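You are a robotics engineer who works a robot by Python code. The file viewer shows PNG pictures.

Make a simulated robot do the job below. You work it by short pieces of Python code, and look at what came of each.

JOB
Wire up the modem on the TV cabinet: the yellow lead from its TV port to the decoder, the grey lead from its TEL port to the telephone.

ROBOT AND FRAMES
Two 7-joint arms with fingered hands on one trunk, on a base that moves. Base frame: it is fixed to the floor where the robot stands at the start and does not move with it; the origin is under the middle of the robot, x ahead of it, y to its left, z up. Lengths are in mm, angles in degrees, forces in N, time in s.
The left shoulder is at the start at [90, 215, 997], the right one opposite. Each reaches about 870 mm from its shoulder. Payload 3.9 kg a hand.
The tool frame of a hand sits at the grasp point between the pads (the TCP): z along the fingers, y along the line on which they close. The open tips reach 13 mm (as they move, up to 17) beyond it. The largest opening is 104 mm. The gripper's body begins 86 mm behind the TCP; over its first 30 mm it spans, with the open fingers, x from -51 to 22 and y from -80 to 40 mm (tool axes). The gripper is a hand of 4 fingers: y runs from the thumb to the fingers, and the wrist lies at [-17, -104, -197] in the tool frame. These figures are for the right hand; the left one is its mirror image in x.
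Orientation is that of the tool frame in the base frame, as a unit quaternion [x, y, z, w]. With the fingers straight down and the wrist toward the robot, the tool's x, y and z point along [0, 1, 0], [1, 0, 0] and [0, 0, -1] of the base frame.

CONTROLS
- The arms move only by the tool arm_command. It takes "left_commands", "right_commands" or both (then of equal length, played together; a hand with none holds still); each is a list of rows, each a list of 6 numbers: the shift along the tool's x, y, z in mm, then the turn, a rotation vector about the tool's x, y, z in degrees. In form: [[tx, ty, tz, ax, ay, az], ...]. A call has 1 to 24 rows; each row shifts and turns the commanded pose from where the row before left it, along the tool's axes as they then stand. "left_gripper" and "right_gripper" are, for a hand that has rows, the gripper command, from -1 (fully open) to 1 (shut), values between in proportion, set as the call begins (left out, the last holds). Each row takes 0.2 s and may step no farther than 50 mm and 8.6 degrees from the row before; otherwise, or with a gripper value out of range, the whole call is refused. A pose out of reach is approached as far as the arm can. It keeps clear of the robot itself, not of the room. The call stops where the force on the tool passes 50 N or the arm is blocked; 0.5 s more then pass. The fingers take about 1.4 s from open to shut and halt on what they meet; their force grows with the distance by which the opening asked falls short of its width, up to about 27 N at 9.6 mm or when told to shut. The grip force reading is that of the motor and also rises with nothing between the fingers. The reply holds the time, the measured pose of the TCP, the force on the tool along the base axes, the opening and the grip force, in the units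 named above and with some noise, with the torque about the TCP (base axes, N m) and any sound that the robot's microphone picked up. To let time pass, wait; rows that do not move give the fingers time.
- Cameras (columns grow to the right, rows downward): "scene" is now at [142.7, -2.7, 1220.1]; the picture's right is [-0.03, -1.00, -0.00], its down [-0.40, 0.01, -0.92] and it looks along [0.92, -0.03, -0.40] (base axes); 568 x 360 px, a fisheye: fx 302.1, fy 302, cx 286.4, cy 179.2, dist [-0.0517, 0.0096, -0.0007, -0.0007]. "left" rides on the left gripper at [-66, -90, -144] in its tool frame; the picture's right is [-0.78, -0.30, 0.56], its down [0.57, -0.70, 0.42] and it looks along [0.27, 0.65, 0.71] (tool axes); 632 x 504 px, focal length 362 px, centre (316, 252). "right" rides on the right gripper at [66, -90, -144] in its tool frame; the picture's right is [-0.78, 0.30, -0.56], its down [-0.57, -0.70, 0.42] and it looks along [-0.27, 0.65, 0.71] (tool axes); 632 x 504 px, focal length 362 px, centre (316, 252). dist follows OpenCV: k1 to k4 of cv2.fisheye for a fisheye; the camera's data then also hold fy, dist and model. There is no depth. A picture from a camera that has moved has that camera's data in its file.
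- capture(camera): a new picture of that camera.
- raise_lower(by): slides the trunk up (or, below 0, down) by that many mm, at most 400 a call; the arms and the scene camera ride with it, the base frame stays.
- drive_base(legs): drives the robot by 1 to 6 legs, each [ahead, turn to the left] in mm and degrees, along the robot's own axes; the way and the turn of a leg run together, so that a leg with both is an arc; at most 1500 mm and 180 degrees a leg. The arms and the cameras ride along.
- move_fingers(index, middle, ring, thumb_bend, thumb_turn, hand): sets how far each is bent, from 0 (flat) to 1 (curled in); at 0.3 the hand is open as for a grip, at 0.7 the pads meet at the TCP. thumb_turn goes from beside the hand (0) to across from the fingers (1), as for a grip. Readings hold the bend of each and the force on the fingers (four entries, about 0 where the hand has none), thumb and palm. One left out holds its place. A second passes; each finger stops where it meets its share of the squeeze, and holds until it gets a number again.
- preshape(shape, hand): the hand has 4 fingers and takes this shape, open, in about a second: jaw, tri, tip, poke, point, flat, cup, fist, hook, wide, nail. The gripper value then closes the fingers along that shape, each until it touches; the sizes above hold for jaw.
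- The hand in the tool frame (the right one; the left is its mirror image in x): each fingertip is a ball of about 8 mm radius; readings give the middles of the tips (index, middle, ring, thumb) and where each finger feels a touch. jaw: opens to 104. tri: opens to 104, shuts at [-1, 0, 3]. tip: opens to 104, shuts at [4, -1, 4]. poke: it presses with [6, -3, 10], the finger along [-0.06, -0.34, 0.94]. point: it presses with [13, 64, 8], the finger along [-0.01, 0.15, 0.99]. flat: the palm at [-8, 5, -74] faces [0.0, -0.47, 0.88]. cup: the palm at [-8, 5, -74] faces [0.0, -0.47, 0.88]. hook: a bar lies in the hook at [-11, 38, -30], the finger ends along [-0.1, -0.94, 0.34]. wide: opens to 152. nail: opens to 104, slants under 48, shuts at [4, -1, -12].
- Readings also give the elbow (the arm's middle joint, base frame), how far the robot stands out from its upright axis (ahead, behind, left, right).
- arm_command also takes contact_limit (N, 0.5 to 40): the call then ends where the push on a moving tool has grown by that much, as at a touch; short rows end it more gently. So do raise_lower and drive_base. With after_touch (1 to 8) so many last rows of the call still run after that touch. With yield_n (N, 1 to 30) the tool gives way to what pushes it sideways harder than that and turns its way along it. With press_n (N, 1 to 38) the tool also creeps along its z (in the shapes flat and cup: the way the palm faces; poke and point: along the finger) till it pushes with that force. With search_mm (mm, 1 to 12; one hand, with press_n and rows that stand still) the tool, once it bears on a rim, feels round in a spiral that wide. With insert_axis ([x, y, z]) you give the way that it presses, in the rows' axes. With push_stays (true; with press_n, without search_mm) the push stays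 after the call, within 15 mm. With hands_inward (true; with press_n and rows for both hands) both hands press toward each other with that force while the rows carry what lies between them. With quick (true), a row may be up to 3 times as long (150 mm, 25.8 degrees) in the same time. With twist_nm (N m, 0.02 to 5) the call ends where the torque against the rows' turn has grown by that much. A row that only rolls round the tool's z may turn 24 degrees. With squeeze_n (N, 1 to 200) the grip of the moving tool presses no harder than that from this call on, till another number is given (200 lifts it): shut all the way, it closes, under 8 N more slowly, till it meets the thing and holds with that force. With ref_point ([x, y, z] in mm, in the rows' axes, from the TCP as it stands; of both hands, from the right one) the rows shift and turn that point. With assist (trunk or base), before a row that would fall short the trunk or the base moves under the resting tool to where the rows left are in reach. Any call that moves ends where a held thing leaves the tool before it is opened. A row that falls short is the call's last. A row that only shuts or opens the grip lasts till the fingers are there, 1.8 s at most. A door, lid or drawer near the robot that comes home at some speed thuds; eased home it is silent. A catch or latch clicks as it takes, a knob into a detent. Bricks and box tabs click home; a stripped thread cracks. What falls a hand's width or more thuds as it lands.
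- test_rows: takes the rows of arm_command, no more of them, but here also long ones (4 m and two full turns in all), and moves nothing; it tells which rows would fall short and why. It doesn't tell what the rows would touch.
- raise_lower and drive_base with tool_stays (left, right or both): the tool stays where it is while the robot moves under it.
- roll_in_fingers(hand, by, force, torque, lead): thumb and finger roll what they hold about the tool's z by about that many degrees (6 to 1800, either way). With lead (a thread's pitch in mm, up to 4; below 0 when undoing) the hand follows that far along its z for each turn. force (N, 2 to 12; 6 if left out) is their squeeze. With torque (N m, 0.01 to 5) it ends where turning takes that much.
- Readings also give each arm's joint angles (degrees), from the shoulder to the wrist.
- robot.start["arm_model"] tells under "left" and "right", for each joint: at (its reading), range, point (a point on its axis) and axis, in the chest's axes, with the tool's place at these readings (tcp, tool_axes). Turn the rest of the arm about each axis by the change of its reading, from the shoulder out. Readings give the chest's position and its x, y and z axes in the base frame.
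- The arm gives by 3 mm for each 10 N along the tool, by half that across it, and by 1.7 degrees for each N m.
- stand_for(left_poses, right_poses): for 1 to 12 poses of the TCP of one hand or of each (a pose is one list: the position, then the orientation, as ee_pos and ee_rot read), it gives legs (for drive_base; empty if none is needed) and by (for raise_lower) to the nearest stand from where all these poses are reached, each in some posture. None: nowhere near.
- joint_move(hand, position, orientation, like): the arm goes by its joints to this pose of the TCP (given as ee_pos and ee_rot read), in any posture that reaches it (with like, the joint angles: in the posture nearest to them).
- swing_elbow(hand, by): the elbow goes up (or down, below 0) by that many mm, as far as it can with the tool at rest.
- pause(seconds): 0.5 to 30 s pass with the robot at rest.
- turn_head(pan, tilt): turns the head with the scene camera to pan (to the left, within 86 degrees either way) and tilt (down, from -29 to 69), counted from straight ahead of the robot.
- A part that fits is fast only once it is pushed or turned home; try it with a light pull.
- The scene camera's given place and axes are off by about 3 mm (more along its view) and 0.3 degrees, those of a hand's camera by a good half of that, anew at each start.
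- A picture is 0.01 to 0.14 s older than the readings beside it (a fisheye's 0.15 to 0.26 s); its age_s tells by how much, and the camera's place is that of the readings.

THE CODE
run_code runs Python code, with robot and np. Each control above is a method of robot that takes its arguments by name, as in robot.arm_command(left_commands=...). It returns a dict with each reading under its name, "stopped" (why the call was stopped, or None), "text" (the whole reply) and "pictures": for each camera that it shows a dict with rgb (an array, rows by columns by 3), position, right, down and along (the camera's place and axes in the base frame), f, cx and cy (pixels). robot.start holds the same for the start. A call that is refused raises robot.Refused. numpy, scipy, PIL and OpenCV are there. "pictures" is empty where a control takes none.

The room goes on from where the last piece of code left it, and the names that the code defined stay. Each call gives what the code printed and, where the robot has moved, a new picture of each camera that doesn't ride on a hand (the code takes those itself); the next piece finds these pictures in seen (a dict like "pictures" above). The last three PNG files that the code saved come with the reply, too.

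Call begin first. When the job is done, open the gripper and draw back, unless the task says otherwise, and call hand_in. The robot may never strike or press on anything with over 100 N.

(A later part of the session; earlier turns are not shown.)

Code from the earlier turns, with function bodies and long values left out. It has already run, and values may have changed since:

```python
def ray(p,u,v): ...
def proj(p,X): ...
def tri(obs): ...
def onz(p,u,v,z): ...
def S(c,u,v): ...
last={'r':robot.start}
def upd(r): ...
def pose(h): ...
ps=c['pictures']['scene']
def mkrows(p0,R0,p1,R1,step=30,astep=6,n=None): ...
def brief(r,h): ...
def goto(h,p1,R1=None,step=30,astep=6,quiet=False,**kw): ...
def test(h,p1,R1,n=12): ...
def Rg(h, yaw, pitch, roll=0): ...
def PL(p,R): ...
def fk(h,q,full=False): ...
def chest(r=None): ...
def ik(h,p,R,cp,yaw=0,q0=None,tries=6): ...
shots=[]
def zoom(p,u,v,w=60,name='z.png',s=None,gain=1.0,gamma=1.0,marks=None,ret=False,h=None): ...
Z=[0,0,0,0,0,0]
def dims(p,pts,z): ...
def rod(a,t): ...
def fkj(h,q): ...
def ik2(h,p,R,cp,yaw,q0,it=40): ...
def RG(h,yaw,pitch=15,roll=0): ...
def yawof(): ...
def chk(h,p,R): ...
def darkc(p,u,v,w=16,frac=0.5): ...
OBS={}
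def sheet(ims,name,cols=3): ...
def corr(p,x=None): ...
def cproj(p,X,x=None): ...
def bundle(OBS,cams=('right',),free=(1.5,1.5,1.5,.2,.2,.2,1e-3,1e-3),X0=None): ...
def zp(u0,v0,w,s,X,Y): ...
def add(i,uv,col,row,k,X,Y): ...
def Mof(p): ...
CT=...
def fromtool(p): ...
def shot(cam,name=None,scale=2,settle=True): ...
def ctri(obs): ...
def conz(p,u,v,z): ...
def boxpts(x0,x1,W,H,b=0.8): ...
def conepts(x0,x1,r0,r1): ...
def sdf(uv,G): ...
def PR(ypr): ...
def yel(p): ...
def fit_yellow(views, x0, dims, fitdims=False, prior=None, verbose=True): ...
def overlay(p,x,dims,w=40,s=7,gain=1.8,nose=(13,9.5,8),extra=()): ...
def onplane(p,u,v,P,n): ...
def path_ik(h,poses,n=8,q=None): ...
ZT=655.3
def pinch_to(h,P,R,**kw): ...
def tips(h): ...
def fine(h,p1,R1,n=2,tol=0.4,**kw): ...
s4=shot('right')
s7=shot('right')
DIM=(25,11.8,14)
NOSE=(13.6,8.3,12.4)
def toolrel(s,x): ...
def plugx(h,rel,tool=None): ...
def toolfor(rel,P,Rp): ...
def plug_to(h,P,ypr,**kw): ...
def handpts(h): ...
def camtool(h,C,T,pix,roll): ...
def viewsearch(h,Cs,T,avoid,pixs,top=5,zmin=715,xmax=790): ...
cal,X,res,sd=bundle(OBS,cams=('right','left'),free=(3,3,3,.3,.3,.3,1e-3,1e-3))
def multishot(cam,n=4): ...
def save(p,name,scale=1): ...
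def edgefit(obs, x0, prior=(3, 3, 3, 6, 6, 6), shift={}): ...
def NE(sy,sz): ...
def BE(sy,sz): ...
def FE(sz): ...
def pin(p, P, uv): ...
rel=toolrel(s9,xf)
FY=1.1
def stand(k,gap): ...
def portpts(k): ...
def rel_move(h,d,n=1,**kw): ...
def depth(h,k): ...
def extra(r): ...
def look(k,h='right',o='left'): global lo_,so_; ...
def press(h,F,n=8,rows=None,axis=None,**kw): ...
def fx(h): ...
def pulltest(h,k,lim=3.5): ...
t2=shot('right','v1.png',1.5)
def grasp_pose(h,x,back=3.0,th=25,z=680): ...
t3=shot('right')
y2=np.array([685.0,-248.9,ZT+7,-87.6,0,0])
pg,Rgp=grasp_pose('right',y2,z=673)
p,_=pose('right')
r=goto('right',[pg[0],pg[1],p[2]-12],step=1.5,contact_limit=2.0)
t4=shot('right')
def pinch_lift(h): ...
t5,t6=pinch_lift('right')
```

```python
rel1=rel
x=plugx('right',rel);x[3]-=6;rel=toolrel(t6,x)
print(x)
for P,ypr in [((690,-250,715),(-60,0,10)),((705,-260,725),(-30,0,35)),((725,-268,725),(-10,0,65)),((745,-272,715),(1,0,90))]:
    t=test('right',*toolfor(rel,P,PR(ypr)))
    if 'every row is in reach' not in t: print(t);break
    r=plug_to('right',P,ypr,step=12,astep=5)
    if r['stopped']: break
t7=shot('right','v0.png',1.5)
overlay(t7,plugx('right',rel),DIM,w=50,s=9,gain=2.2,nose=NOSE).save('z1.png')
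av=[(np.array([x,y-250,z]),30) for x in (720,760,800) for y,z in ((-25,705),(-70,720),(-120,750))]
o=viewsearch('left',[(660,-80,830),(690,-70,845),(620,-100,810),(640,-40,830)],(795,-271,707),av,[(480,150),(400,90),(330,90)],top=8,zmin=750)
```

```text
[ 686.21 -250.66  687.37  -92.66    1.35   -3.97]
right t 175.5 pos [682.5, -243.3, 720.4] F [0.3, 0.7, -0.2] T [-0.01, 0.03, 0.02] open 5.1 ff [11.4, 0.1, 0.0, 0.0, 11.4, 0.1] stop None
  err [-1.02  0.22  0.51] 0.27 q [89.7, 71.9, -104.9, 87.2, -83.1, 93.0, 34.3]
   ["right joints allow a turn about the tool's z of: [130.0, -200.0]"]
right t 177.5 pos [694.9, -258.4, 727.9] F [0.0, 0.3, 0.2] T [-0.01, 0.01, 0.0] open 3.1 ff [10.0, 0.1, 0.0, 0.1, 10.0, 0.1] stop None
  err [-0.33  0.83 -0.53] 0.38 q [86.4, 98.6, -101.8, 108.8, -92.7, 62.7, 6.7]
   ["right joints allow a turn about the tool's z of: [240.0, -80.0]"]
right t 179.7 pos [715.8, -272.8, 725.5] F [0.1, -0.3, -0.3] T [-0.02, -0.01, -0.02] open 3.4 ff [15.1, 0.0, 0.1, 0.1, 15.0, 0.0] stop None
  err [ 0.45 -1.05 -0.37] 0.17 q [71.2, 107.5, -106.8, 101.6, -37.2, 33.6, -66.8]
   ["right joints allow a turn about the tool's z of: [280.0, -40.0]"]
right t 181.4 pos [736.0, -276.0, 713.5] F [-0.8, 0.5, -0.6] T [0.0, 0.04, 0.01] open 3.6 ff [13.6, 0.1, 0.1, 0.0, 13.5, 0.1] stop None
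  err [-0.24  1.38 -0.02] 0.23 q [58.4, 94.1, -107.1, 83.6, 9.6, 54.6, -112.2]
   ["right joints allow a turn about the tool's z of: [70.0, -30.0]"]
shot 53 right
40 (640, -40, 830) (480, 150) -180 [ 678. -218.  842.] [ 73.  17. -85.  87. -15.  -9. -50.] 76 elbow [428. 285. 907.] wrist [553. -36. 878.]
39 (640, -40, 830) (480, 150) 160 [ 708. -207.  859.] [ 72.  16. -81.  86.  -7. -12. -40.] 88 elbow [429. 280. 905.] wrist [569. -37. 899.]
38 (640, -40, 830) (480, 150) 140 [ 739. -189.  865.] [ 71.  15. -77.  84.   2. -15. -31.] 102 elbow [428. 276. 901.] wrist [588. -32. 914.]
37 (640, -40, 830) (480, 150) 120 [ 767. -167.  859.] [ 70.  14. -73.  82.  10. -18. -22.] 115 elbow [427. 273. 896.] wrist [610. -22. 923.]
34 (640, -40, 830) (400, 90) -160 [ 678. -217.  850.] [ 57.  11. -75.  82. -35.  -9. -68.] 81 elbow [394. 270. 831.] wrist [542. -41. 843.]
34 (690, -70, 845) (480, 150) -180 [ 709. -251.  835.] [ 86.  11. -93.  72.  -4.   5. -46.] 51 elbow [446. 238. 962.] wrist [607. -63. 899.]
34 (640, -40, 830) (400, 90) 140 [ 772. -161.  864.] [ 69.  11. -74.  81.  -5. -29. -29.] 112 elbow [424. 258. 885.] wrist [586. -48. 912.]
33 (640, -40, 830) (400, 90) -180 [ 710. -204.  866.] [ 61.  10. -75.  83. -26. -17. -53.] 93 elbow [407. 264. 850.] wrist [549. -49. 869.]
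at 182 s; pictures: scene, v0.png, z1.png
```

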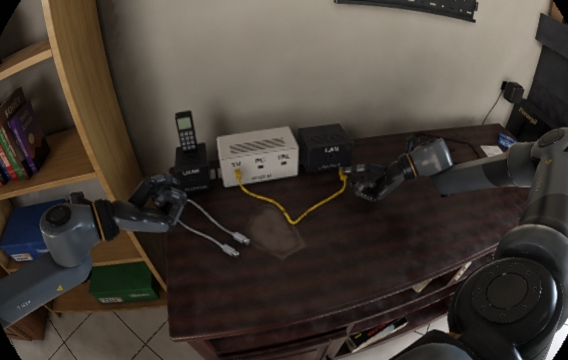

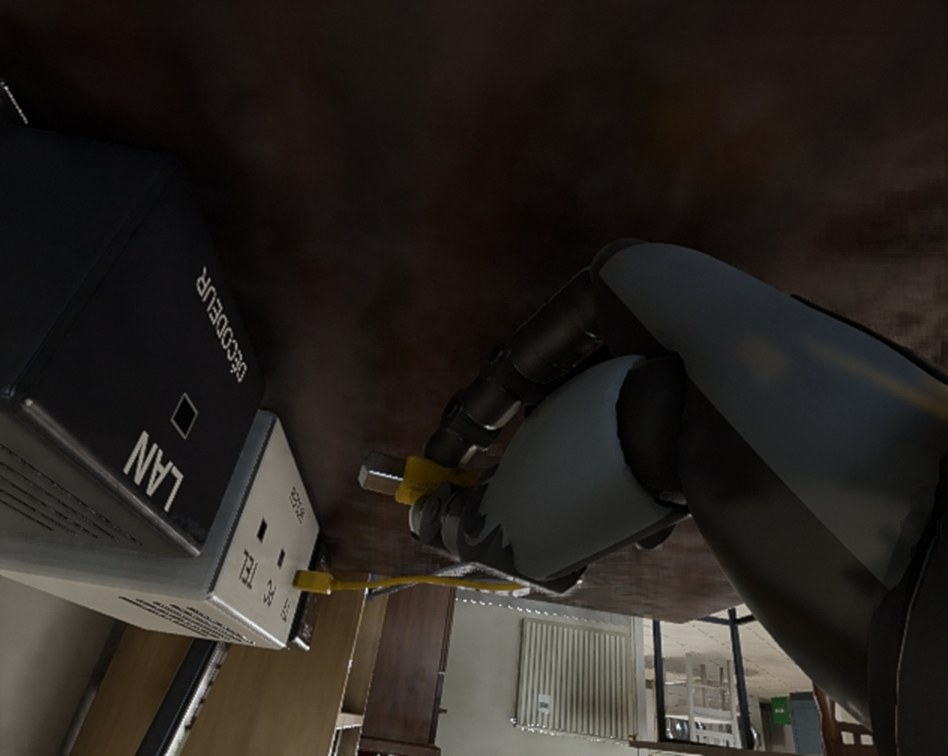

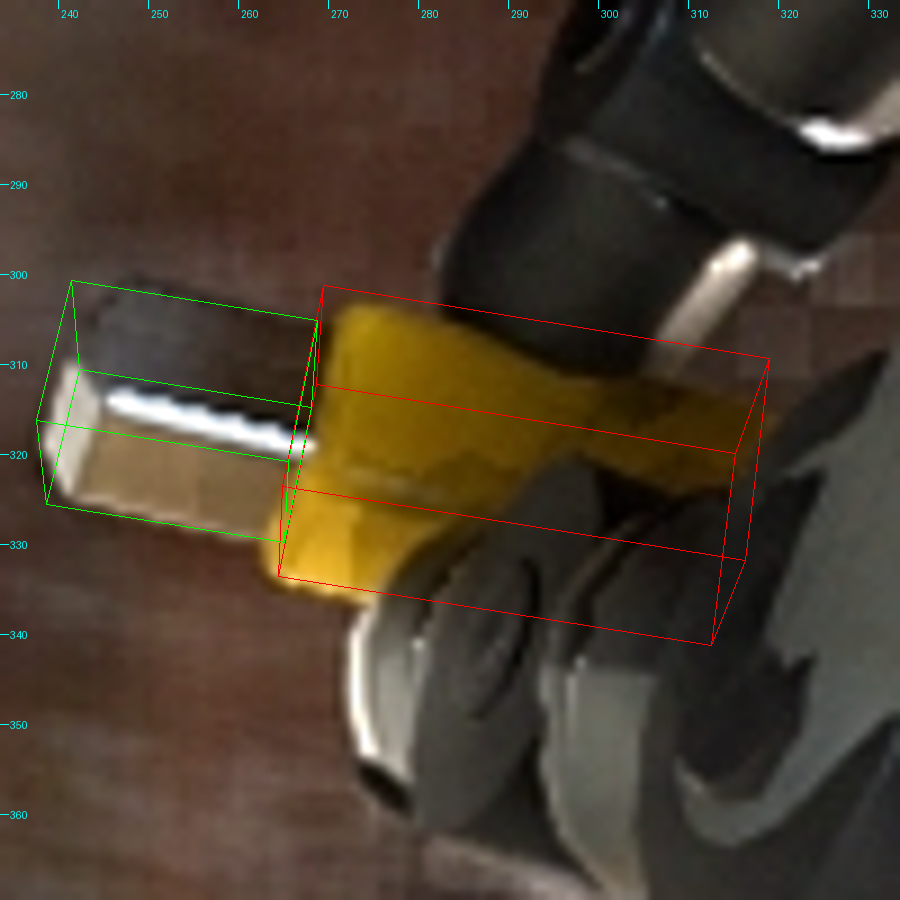

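```python
pL2,RL2=camtool('left',np.array([665,-65,835.]),(790,-271,707),(470,140),165)
print(pL2,chk('left',pL2,RL2));t=test('left',pL2,RL2);print(t)
if 'every row is in reach' in t:
    goto('left',pL2,RL2)
    l6=multishot('left',6);t8=multishot('right',4);save(l6,'v1.png',1.5)
    xp=plugx('right',rel);print(xp,last['r']['right_fingertips'],last['r'].get('right_touch'))
    c=cproj(l6,xp[:3]+[5,0,0])
    sheet([zoom(l6,*c,36,s=11,gain=2.0,gamma=0.8,ret=True),zoom(t8,268,320,36,s=11,gain=2.4,gamma=0.8,ret=True)],'z1.png',2)
    sheet([zoom(p_,*cproj(p_,X['LAN']),24,s=12,gain=2.5,ret=True,marks=[cproj(p_,X['LAN'])]) for p_ in (l6,t8)],'z2.png',2)
```

```text
[ 723.31 -236.89  850.61] (np.float64(0.0), array([ 79.12,  10.81, -85.68,  76.89,  -1.63,  -7.61, -42.49]), 34)
every row is in reach
left fingertips at the last pose, as now bent (base frame): [[683.0, -200.0, 841.0], [675.0, -207.0, 857.0], [664.0, -211.0, 873.0], [712.0, -229.0, 823.0]]
left t 188.3 pos [724.2, -238.1, 852.5] F [0.1, -0.4, 0.2] T [-0.01, 0.0, 0.01] open 0.0 ff [0.0, 0.0, 0.0, 0.0, 0.0, 0.1] stop None
  err [ 0.89 -1.21  1.89] 0.31 q [80.7, 11.2, -85.5, 77.7, 1.2, -8.0, -43.8]
   ["left joints allow a turn about the tool's z of: [40.0, -80.0]"]
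shot 54 left
shot 55 right
[ 745.05 -270.61  715.2     0.98   -0.26   89.78] [[7.1, 8.8, 3.9], [-10.9, -2.7, -58.0], [-29.1, -5.2, -65.0], [0.4, -14.5, 3.1]] [[5.5, 3.6, 4.1], None, None, [2.4, -7.7, 3.8]]
at 189 s; pictures: scene, v1.png, z1.png, z2.png
```

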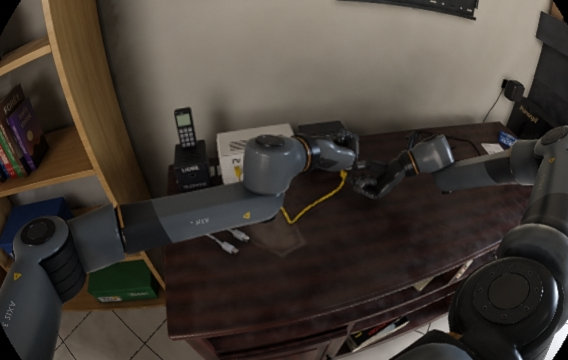

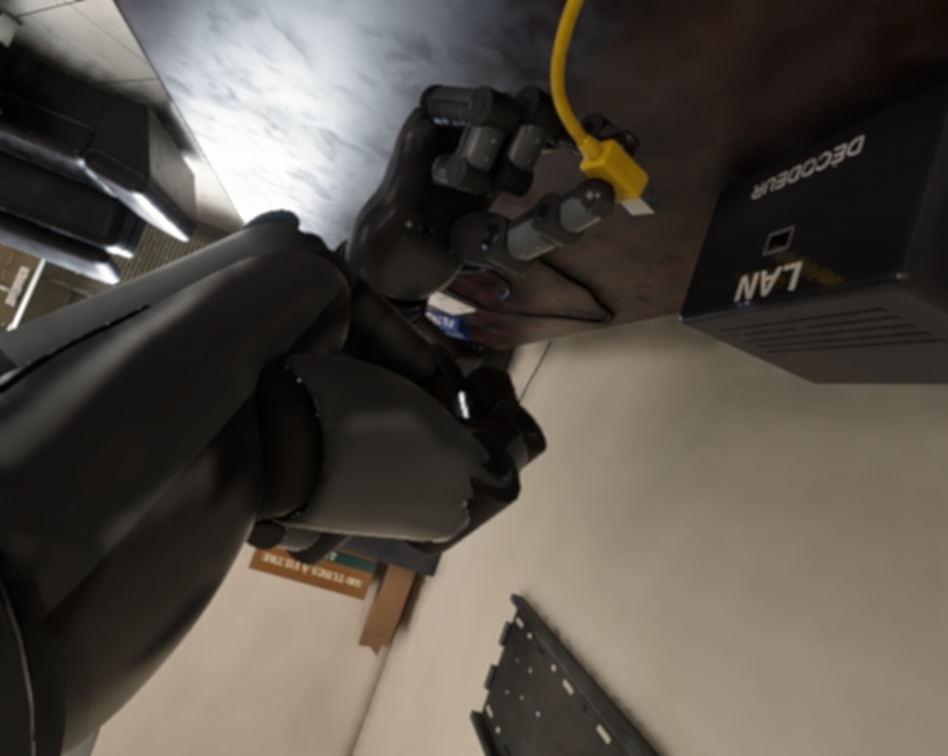

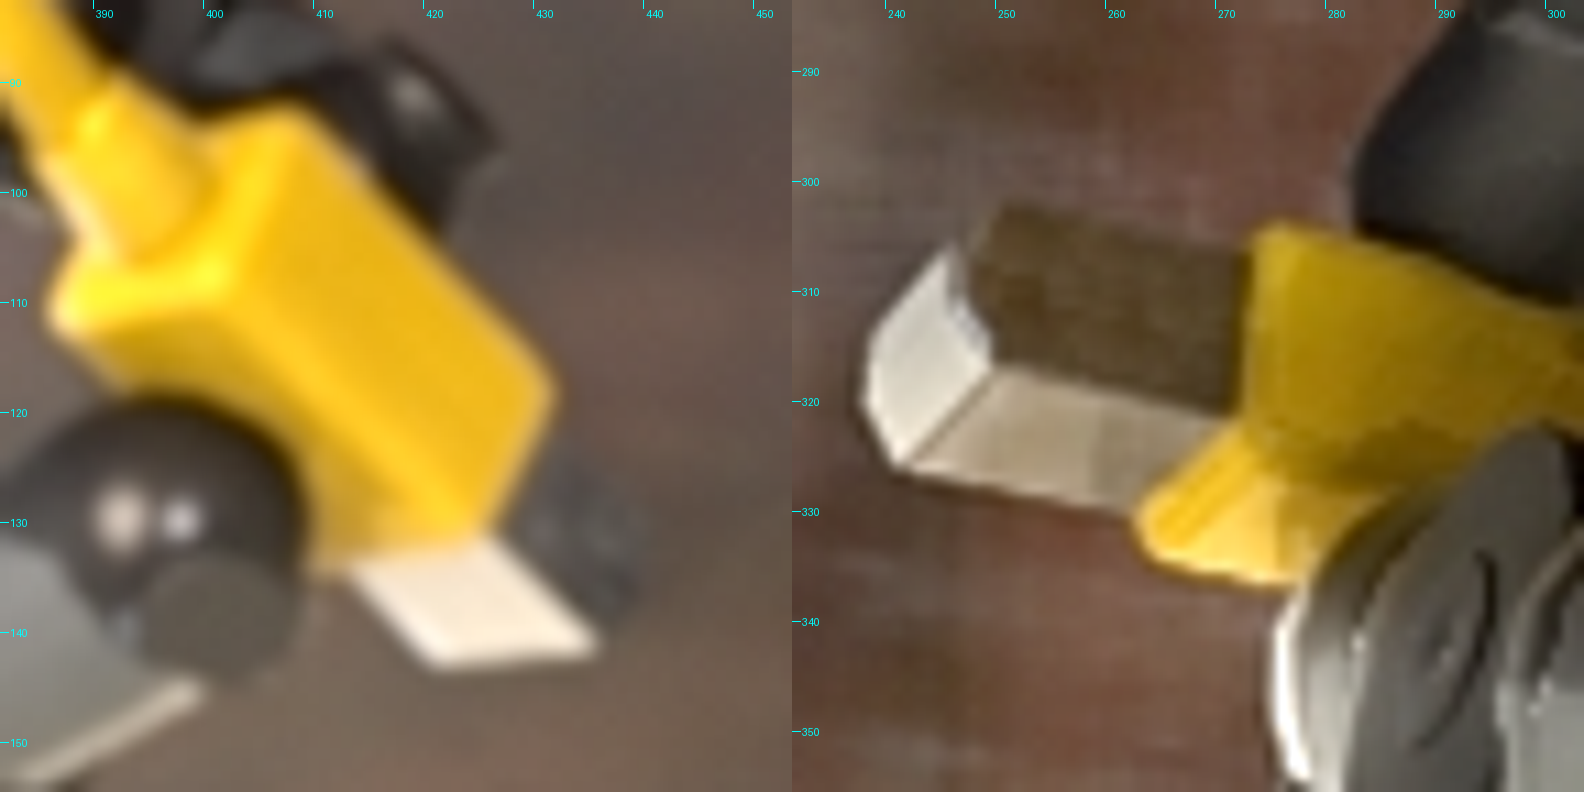

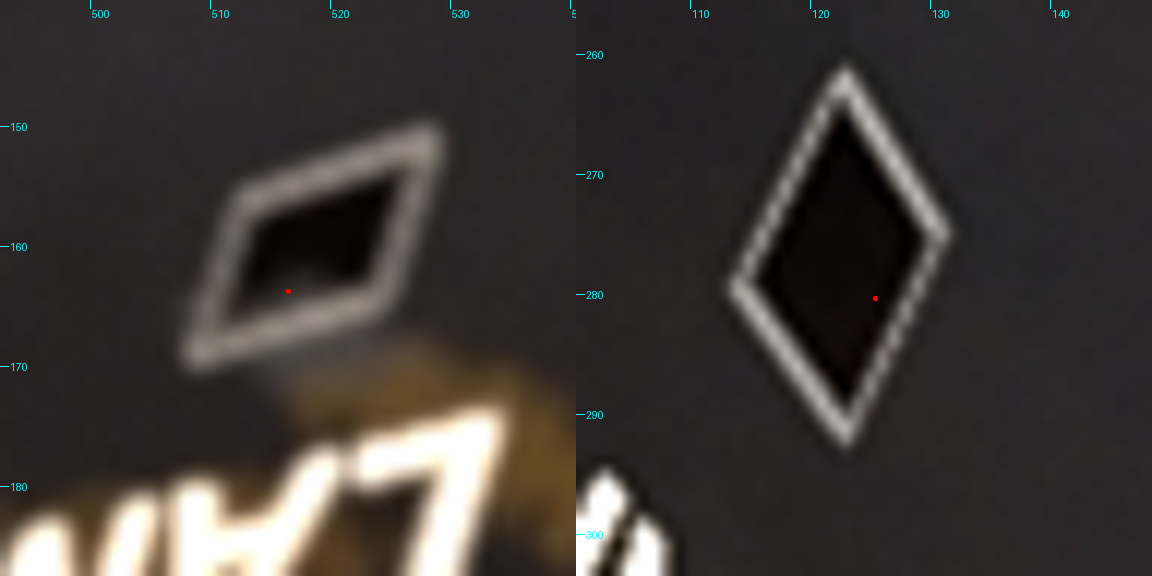

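```python
OBS[54,'LAN']=np.array([518.6,160.0]);OBS[55,'LAN']=np.array([122.5,276.8])
sub={k:v for k,v in OBS.items() if k[1]=='LAN'}
Xl,e=ctri([(shots[i],*v) for (i,k),v in sub.items()]);print(Xl,e,list(sub))
Xl2,e=ctri([(l6,*OBS[54,'LAN']),(t8,*OBS[55,'LAN'])]);print(Xl2,e)
X['LAN']=Xl2
ob=[(t8,NE(1,1),[(251,317),(270,321.3)]),(t8,NE(-1,1),[(251,302),(272,306.3)]),(t8,NE(1,-1),[(242,326),(262,330.2)]),(t8,FE(1),[(273,310),(272.3,319)]),
(l6,BE(-1,-1),[(410,93.5),(431,116)]),(l6,NE(1,-1),[(427,132),(435,140.5)]),(l6,NE(1,1),[(413.5,135),(420,142.5)]),(l6,FE(-1),[(429.5,124)]),(l6,BE(1,1),[(387,113),(392,117.5)])]
x0=xp.copy();x0[3]=-25
xf=edgefit(ob,x0,prior=(4,4,4,15,10,10))
sheet([overlay(p_,xf,DIM,w=45,s=8,gain=2,nose=NOSE) for p_ in (l6,t8)],'z1.png',2)
r=upd(robot.pause(seconds=3));brief(r,'right');print(r['right_grip_force'],r['right_fingertips'])
t9=shot('right');sheet([zoom(s,285,315,55,s=5,gain=2.4,ret=True) for s in (t7,t8,t9)],'z2.png')
```

```text
[ 830.89 -272.07  707.52] [0.54 0.52 1.55 1.17 1.05 1.65 0.84] [(7, 'LAN'), (8, 'LAN'), (11, 'LAN'), (47, 'LAN'), (48, 'LAN'), (54, 'LAN'), (55, 'LAN')]
[ 831.29 -271.66  706.7 ] [1.05 1.05]
edgefit [ 744.53 -271.31  715.47  -15.6    -7.05   92.42] res px [-0.8  0.6 -0.3  0.4 -0.3  1.  -0.5 -0.7  0.3  0.2  0.2  0.   0.1 -0.7
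 -2.   0.1  0.4] sd [0.15 0.24 0.19 0.76 0.56 0.76]
right t 192.9 pos [736.3, -276.1, 713.7] F [-0.1, 0.6, 0.8] T [-0.02, 0.0, -0.02] open 5.2 ff [10.4, 0.0, 0.0, 0.1, 10.3, 0.0] stop None
10.1 [[7.1, 8.8, 3.9], [-10.9, -2.7, -58.0], [-29.1, -5.2, -65.0], [0.4, -14.5, 3.1]]
shot 56 right
at 193 s; pictures: scene, z1.png, z2.png
```

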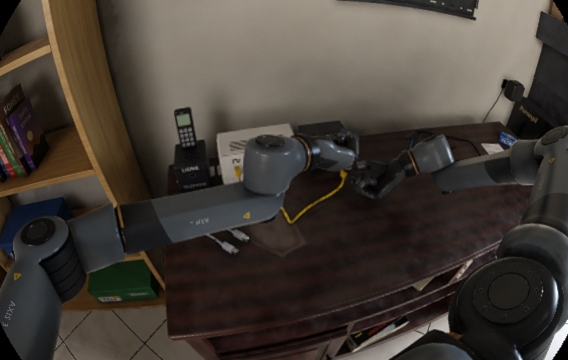

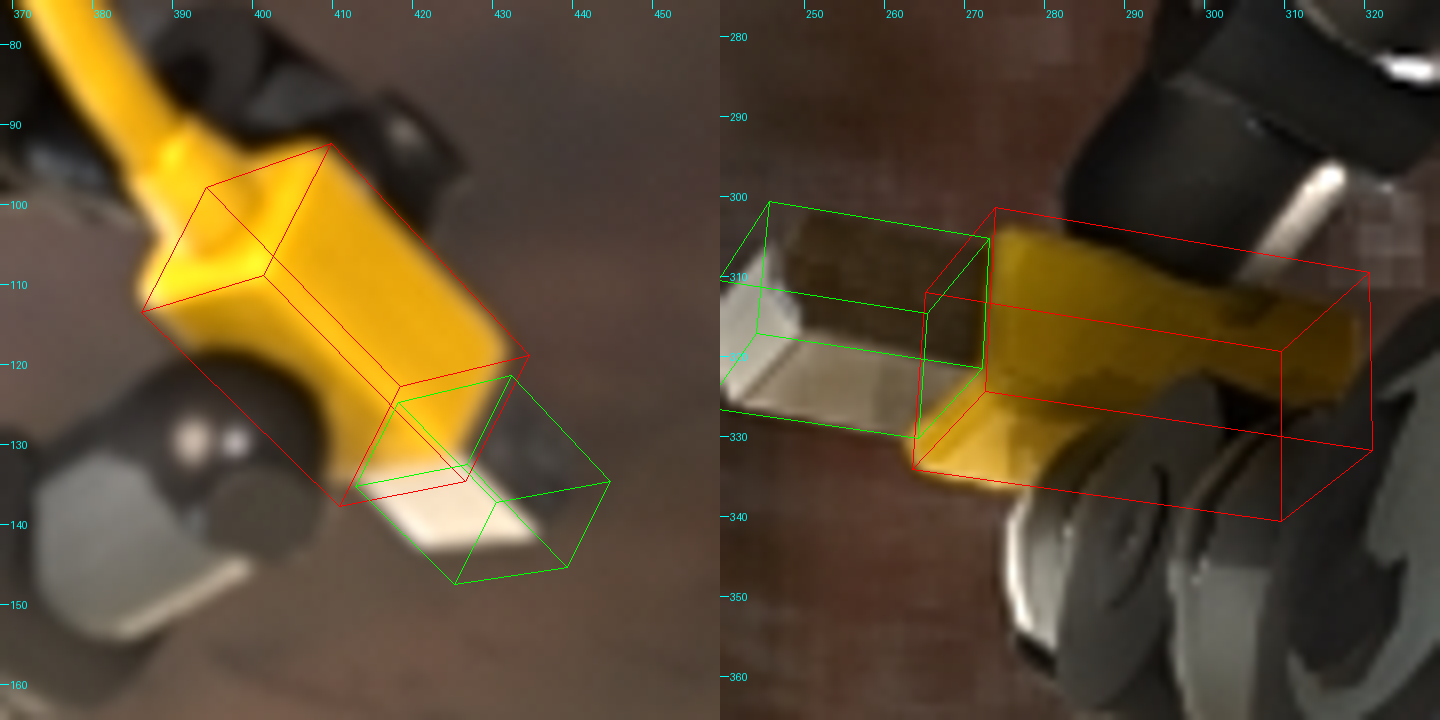

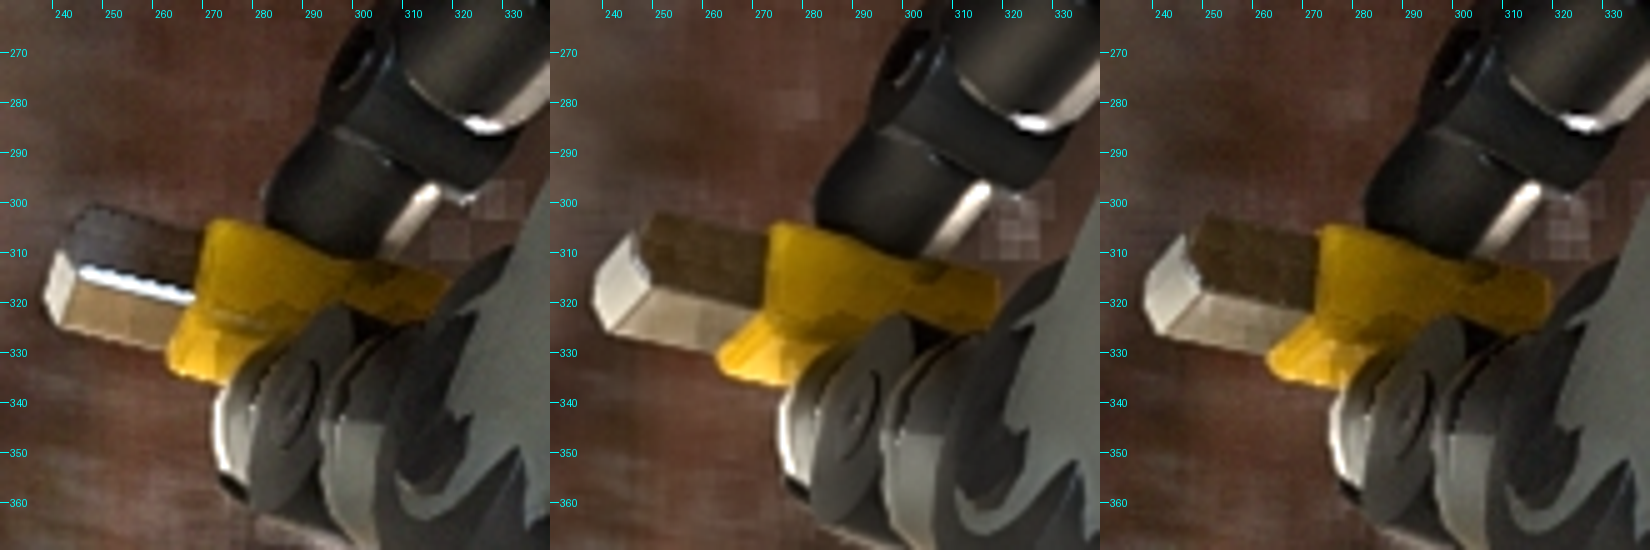

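```python
r=upd(robot.arm_command(right_commands=[Z]*6,right_gripper=1,squeeze_n=26));brief(r,'right');print(r['right_grip_force'],r['right_fingertips'],r.get('right_touch'))
xf[3]-=1;rel=toolrel(t8,xf)
# decoder face direction from its top front edge / bottom edge
print(conz(t2,110/1.5,122/1.5,735),conz(t2,371/1.5,95/1.5,735),conz(t2,140/1.5,252/1.5,ZT),conz(t2,351/1.5,209/1.5,ZT))
p,R=toolfor(rel,stand('LAN',25),PR((FY+2,0,90)));print(chk('right',p,R))
goto('right',p,R,step=8,astep=4,contact_limit=4)
l7=multishot('left',5);t10=multishot('right',3);xp=plugx('right',rel);print(xp);brief(last['r'],'right')
sheet([overlay(p_,xp,DIM,w=45,s=8,gain=2,nose=NOSE,extra=portpts('LAN')) for p_ in (l7,t10)],'z1.png',2)
save(l7,'v1.png',1.5)
```

```text
right t 194.6 pos [736.3, -276.1, 713.7] F [-1.1, -0.2, -0.3] T [-0.01, -0.01, -0.01] open 5.2 ff [11.5, 0.0, 0.0, 0.1, 11.5, 0.1] stop None
11.8 [[7.1, 8.8, 3.9], [-10.9, -2.7, -58.0], [-29.1, -5.2, -65.0], [0.4, -14.5, 3.1]] [[6.2, 2.7, 3.4], None, None, [2.3, -7.5, 3.8]]
[ 834.45 -209.15  735.  ] [ 839.65 -336.84  735.  ] [ 835.83 -209.81  655.3 ] [ 836.76 -336.84  655.3 ]
(np.float64(0.0), array([  55.  ,   68.  ,  -94.9 ,   34.85,   -9.92,   92.29, -103.46]), 23)
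right t 196.9 pos [773.5, -280.9, 705.0] F [-0.4, 0.9, -0.2] T [0.02, 0.0, -0.01] open 5.2 ff [11.8, 0.0, 0.1, 0.1, 11.6, 0.0] stop None
  err [-0.36 -1.02 -1.04] 0.24 q [61.9, 68.4, -112.7, 37.3, 2.5, 91.1, -107.2]
   ["right joints allow a turn about the tool's z of: [0.0, -60.0]"]
shot 57 left
shot 58 right
[ 780.04 -273.77  705.95    3.06    0.22   90.1 ]
right t 197.9 pos [773.7, -281.0, 705.3] F [1.0, -0.7, 0.5] T [-0.02, -0.01, 0.0] open 5.2 ff [11.7, 0.0, 0.1, 0.0, 11.6, 0.1] stop None
at 198 s; pictures: scene, z1.png, v1.png
```

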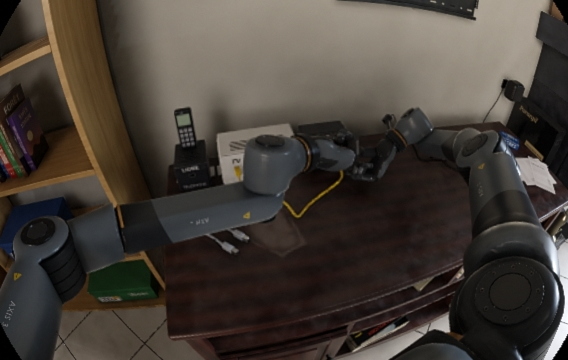

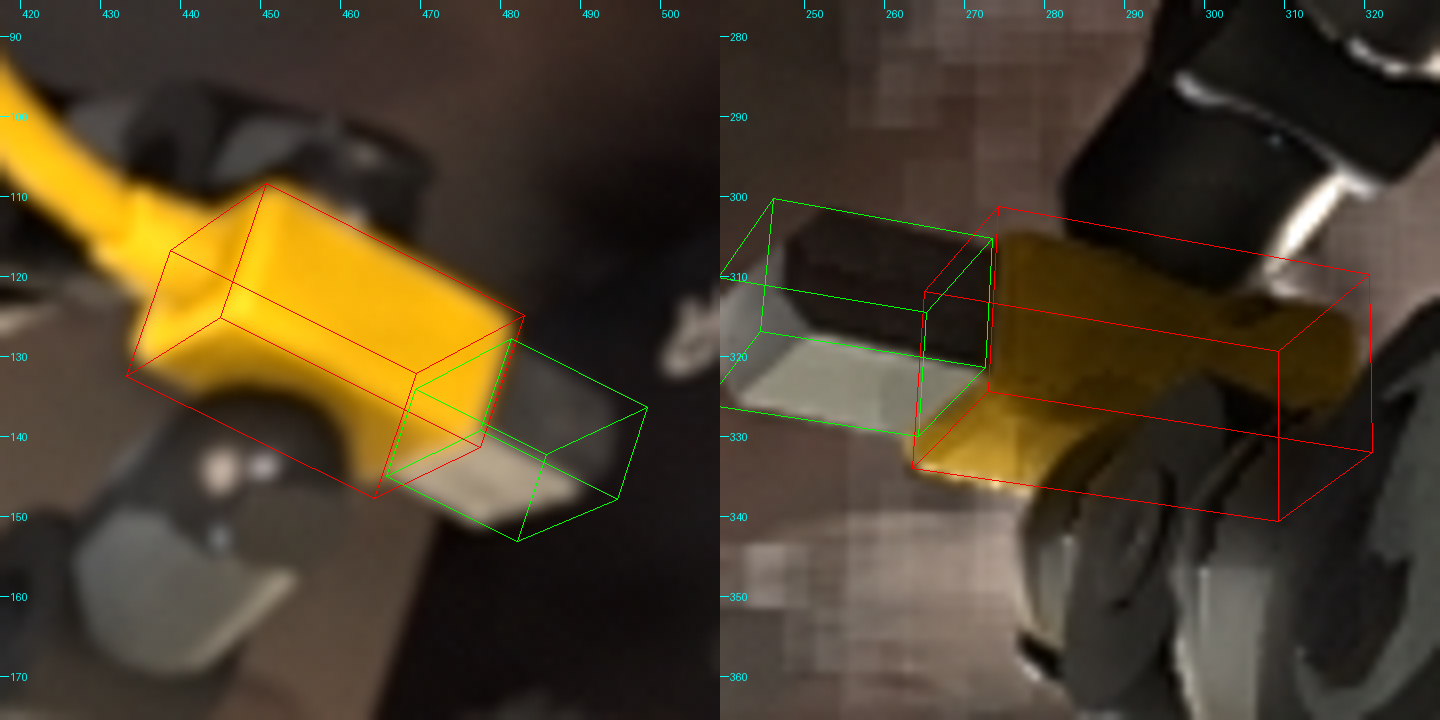

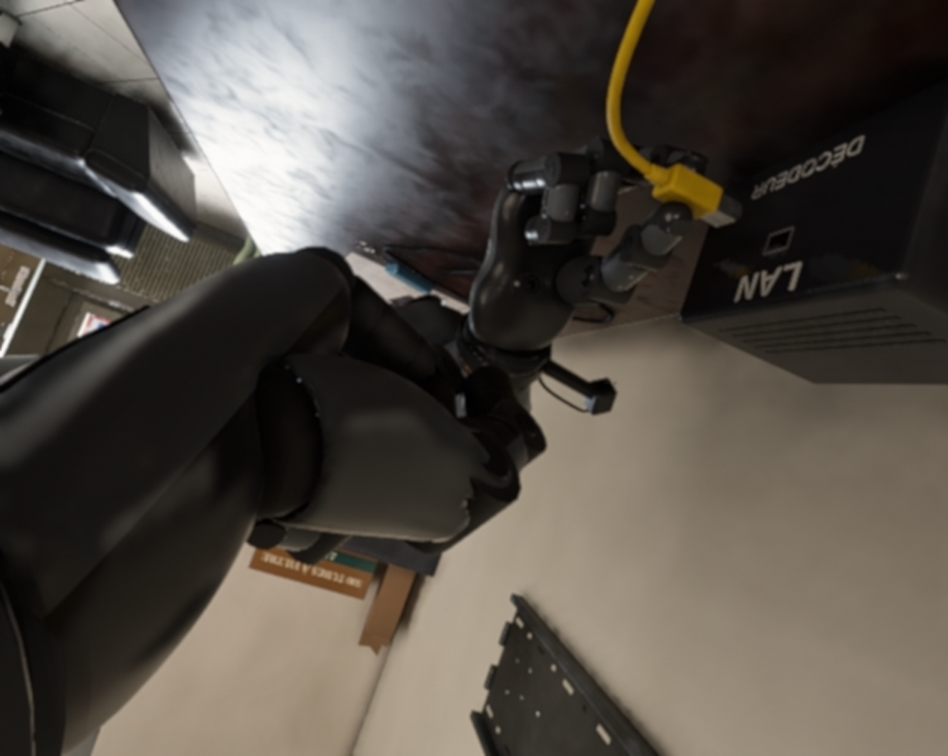

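```python
p,R=toolfor(rel,stand('LAN',-24),PR((FY+1,0,90)))
print('cam',p+R.apply(CT['right'][0]),chk('right',p,R));print(test('right',p,R))
cp=chest()[0]
for dz in (0,-60,-120):
  for yw in (12,5,20):
    e,q,m,pt=ik2('right',p,R,cp+[0,0,dz],yw,last['r']['right_joint angles']);print(dz,yw,round(e,1),q.round(),pt[3].round())
print('back edge',conz(t2,370/1.5,79/1.5,ZT),conz(t2,790/1.5,47/1.5,ZT))
```

```text
cam [ 898.01 -431.23  771.61] (np.float64(68.4), array([  57.5 ,   46.89, -147.  ,    2.  ,   51.33,  106.72, -105.46]), 0)
right hand would fall short: row 7, 8, 9, 11, 12 (row 7: joint 3 at its end (1 is at the shoulder); short by 4.0 mm and 0.0 degrees; the last pose is in reach with the trunk moved by -100.0 mm; with assist the robot looks for a place from which the rows are in reach)
right fingertips at the last pose, as now bent (base frame): [[827.0, -275.0, 697.0], [807.0, -334.0, 715.0], [789.0, -339.0, 724.0], [828.0, -275.0, 720.0]]
0 12 68.2 [  57.   47. -147.    2.   51.  107. -105.] [ 482. -322.  866.]
0 5 112.5 [  63.   39. -147.    2.   54.  106. -105.] [ 465. -323.  869.]
0 20 28.3 [  59.   62. -147.   19.   45.  102. -112.] [ 511. -327.  911.]
-60 12 32.8 [  67.   53. -147.   11.   41.  107. -104.] [ 495. -334.  858.]
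-60 5 76.7 [  67.   42. -147.    2.   48.  109. -100.] [ 473. -328.  834.]
-60 20 0.0 [  57.   72. -103.   25.    1.  101. -102.] [ 500. -353.  882.]
-120 12 0.3 [  71.   59. -125.   13.   14.  108.  -98.] [ 496. -342.  828.]
-120 5 38.7 [  75.   46. -147.    8.   38.  110.  -98.] [ 481. -336.  818.]
-120 20 0.0 [ 61.  79. -97.  31.  -7. 102. -96.] [ 492. -368.  856.]
back edge [ 964.88 -424.35  655.3 ] [  989.41 -1220.54   655.3 ]
at 198 s; pictures: scene
```

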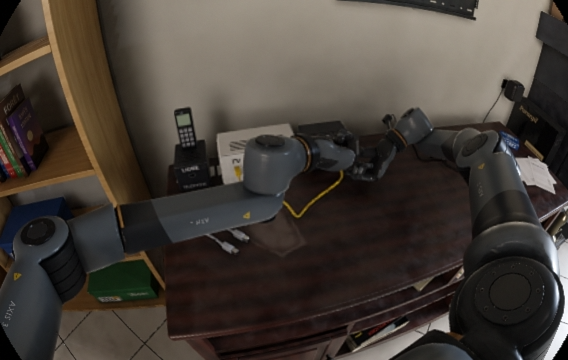

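```python
upd(robot.turn_head(pan=-20,tilt=69));sc=shot('scene','scene.png',2)
pl,Rl=pose('left')
for dz,yw in [(-100,21),(-80,24)]:
    for h,(pp,RR) in (('left',(pl,Rl)),('right',(p,R))):
        e,q,m,pt=ik2(h,pp,RR,cp+[0,0,dz],yw,last['r'][h+'_joint angles']);print(h,dz,yw,round(e,1),q.round(),pt[3].round())
```

```text
shot 59 scene
left -100 21 0.0 [102.   5. -89.  72.  17.  -2. -41.] [411. 232. 923.]
right -100 21 0.0 [ 58.  79. -97.  31.  -6. 101. -98.] [ 494. -366.  868.]
left -80 24 0.0 [100.  -1. -88.  68.  17.   0. -43.] [400. 225. 926.]
right -80 24 0.0 [  52.   82.  -94.   33.   -4.  100. -101.] [ 498. -362.  883.]
at 199 s; pictures: scene, scene.png
```

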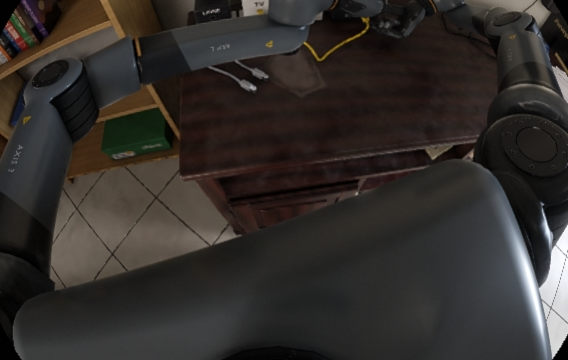

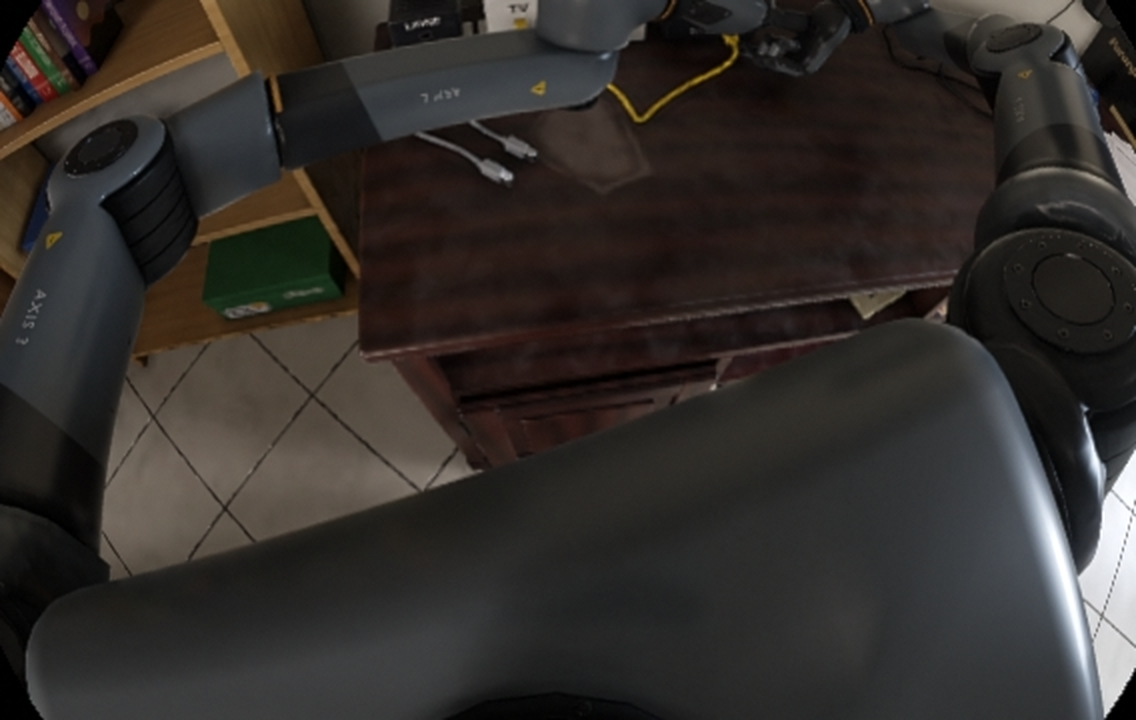

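```python
for z in (150,250,330):
    B=np.array([onz(ps,u/2,v/2,z) for u,v in [(437,692),(455,672),(490,658),(560,648),(620,641),(650,646),(672,660)]])[:,:2]
    print(z,B.round().tolist(),[round(114+(B@[np.cos(np.radians(a_)),-np.sin(np.radians(a_))]).max()) for a_ in (12,20,30)])
print(last['r']['stands out'])
```

```text
150 [[198.0, 203.0], [231.0, 167.0], [250.0, 104.0], [250.0, -14.0], [244.0, -115.0], [225.0, -162.0], [191.0, -193.0]] [377, 383, 390]
250 [[191.0, 182.0], [221.0, 149.0], [237.0, 93.0], [238.0, -14.0], [232.0, -105.0], [215.0, -148.0], [185.0, -176.0]] [363, 368, 374]
330 [[185.0, 165.0], [212.0, 135.0], [227.0, 84.0], [228.0, -14.0], [223.0, -97.0], [206.0, -136.0], [179.0, -162.0]] [352, 356, 361]
[653.0, 236.0, 289.0, 680.0]
at 199 s; pictures: none, as the robot has not moved
```

```python
upd(robot.turn_head(pan=-35,tilt=38))
r=upd(robot.raise_lower(by=-80,tool_stays='both'));brief(r,'right');brief(r,'left');extra(r)
r=upd(robot.drive_base(legs=[[0,11]],tool_stays='both'));brief(r,'right');brief(r,'left');extra(r);print(r['chest position'],yawof(),r['right_joint angles'],r['left_joint angles'])
p,R=toolfor(rel,stand('LAN',-24),PR((FY+1,0,90)));print(test('right',p,R))
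l7=multishot('left',5);t10=multishot('right',3);xp=plugx('right',rel);print(xp);brief(last['r'],'right')
c=cproj(l7,xp[:3]+[5,0,0])
sheet([zoom(l7,*(c+[25,15]),55,s=8,gain=2.0,gamma=0.8,ret=True,marks=[cproj(l7,X['LAN'])]),zoom(t10,255,310,55,s=8,gain=2.6,gamma=0.8,ret=True,marks=[cproj(t10,X['LAN'])])],'z1.png',2)
save(t10,'v0.png',1.5)
```

```text
right t 202.3 pos [774.2, -280.3, 705.4] F [0.1, 0.6, -1.3] T [0.0, -0.01, -0.04] open 5.2 ff [12.0, 0.1, 0.0, 0.0, 11.5, 0.1] stop None
left t 202.3 pos [724.7, -237.9, 852.9] F [0.1, -0.2, -0.7] T [0.01, 0.01, -0.05] open 0.0 ff [0.0, 0.0, 0.1, 0.0, 0.0, 0.1] stop None
[]
right t 205.2 pos [773.2, -282.7, 704.7] F [-0.1, 0.1, -1.7] T [0.04, -0.01, 0.01] open 5.2 ff [12.0, 0.1, 0.0, 0.1, 11.5, 0.1] stop None
left t 205.2 pos [723.9, -238.5, 852.1] F [-0.5, 0.8, -0.7] T [0.01, 0.02, -0.01] open 0.0 ff [0.1, 0.0, 0.0, 0.1, 0.0, 0.1] stop None
[]
[113.8, -0.4, 896.8] 22.967618036102188 [61.7, 94.2, -110.2, 55.4, -0.2, 90.6, -105.5] [98.8, 0.4, -88.2, 69.4, 15.2, -1.0, -42.2]
every row is in reach
right fingertips at the last pose, as now bent (base frame): [[828.0, -274.0, 696.0], [807.0, -333.0, 714.0], [789.0, -338.0, 723.0], [828.0, -274.0, 719.0]]
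shot 60 left
shot 61 right
[ 779.81 -275.34  705.25    3.3     0.29   90.15]
right t 206.3 pos [773.5, -282.6, 704.6] F [0.0, 0.7, -0.2] T [0.0, 0.0, -0.04] open 5.2 ff [11.8, 0.0, 0.0, 0.1, 11.6, 0.0] stop None
at 206 s; pictures: scene, z1.png, v0.png
```

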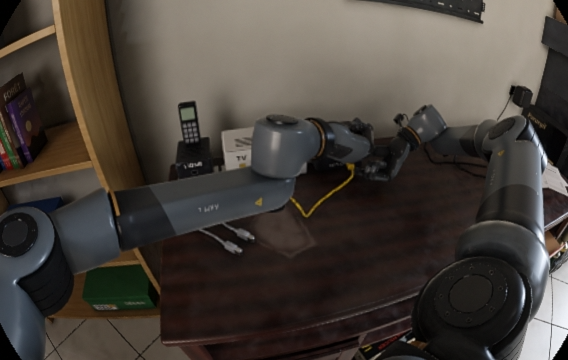

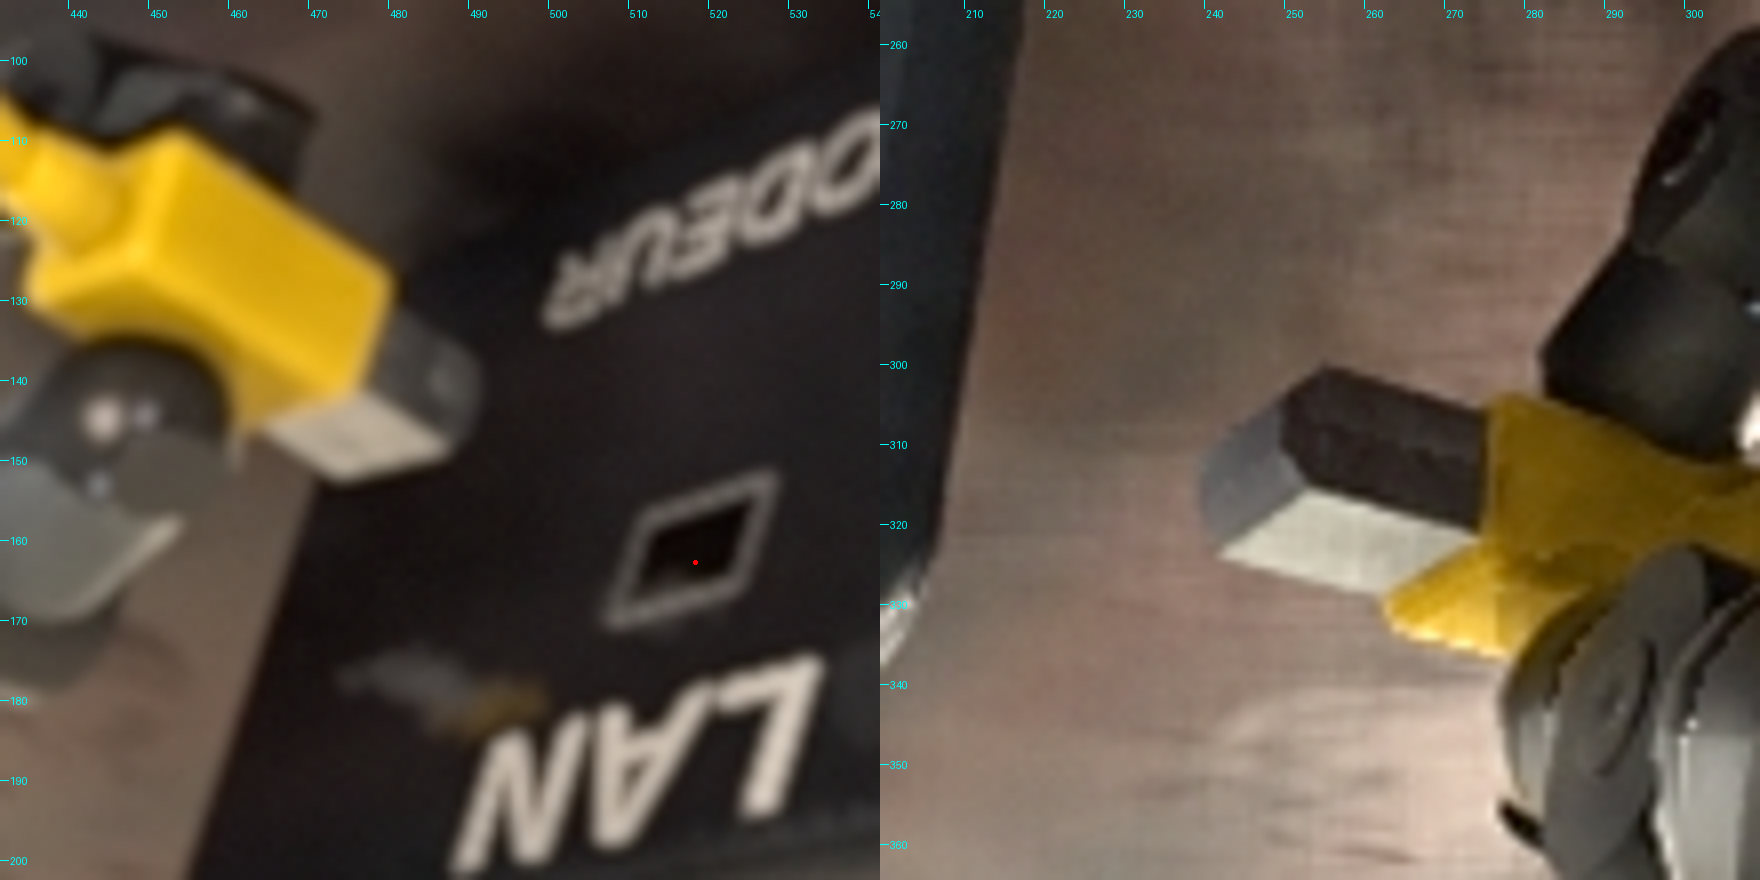

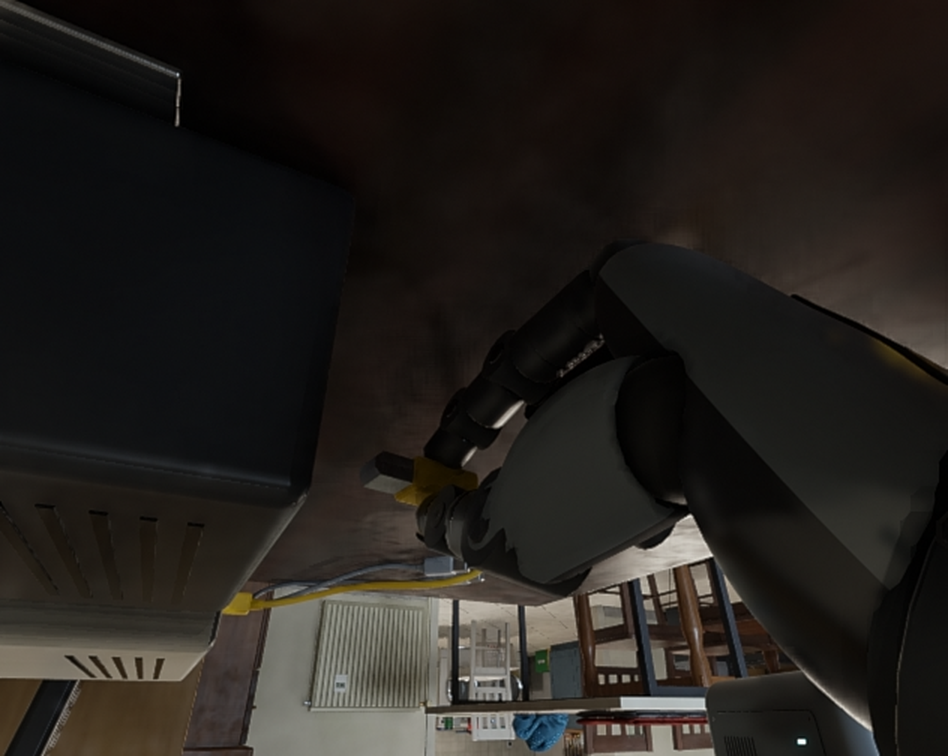

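```python
sh={l7['id']:pin(l7,X['LAN'],(517.7,161.4))};print(sh)
def NF(sy): return ((23.6,sy*3.85,-6),(23.6,sy*3.85,6))
ob=[(t10,NE(1,1),[(254,315.6),(273,321.3)]),(t10,NE(-1,1),[(256,300.3),(274,305.8)]),(t10,NE(1,-1),[(243,324.2),(262,329)]),(t10,FE(1),[(275.3,309),(274.6,319)]),(t10,NF(1),[(243,323.6),(252.5,315.8)]),
(l7,BE(-1,-1),[(455,109.5),(478,125.3)]),(l7,NE(1,-1),[(477,141.5),(487,148.8)]),(l7,NE(1,1),[(464.5,146.3),(473,152.3)]),(l7,FE(-1),[(478.3,135)]),(l7,BE(1,1),[(435.5,131),(441,134.8)]),(l7,NF(1),[(475,152.7),(487,149.8)])]
xf=edgefit(ob,xp,prior=(4,4,4,15,10,10),shift=sh)
sheet([overlay(p_,xf,DIM,w=45,s=8,gain=2.4,nose=NOSE) for p_ in (l7,t10)],'z1.png',2)
rel=toolrel(t10,xf)
p,R=toolfor(rel,stand('LAN',-20),PR((FY+1,0,90)));print(test('right',p,R),chk('right',p,R),'cam',p+R.apply(CT['right'][0]),'tool z',R.apply([0,0,1]),'wrist',p+R.apply([-17,-104,-197]))
```

```text
{60: array([-0.8 , -0.16, -0.77])}
edgefit [ 781.03 -274.43  705.73   -7.57    0.06   90.47] res px [-0.5  0.5 -0.6  0.1 -0.4  0.  -0.  -0.3 -1.   0.   0.2  0.6  0.4  0.
  0.3 -0.  -0.4 -0.1 -0.3  0.7  0.8] sd [0.12 0.23 0.16 0.69 0.48 0.68]
right hand would fall short: row 10, 11, 12 (row 10: joint 6 at its end (1 is at the shoulder); short by 3.0 mm and 1.0 degrees; no clear posture reaches the last pose from here; it does with the base 100.0 mm ahead and 0.0 to the left; it does with the tool turned by [13.0, 0.0, -27.0] degrees about the base axes; with assist the robot looks for a place from which the rows are in reach)
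right fingertips at the last pose, as now bent (base frame): [[822.0, -276.0, 696.0], [814.0, -338.0, 715.0], [797.0, -346.0, 724.0], [823.0, -276.0, 720.0]] (np.float64(51.8), array([  66.78,   69.55, -147.  ,   22.  ,   37.31,  112.85, -117.25]), 0) cam [ 922.09 -416.13  771.68] tool z [-0.07  1.   -0.03] wrist [ 852.98 -472.65  815.54]
at 206 s; pictures: scene, z1.png
```

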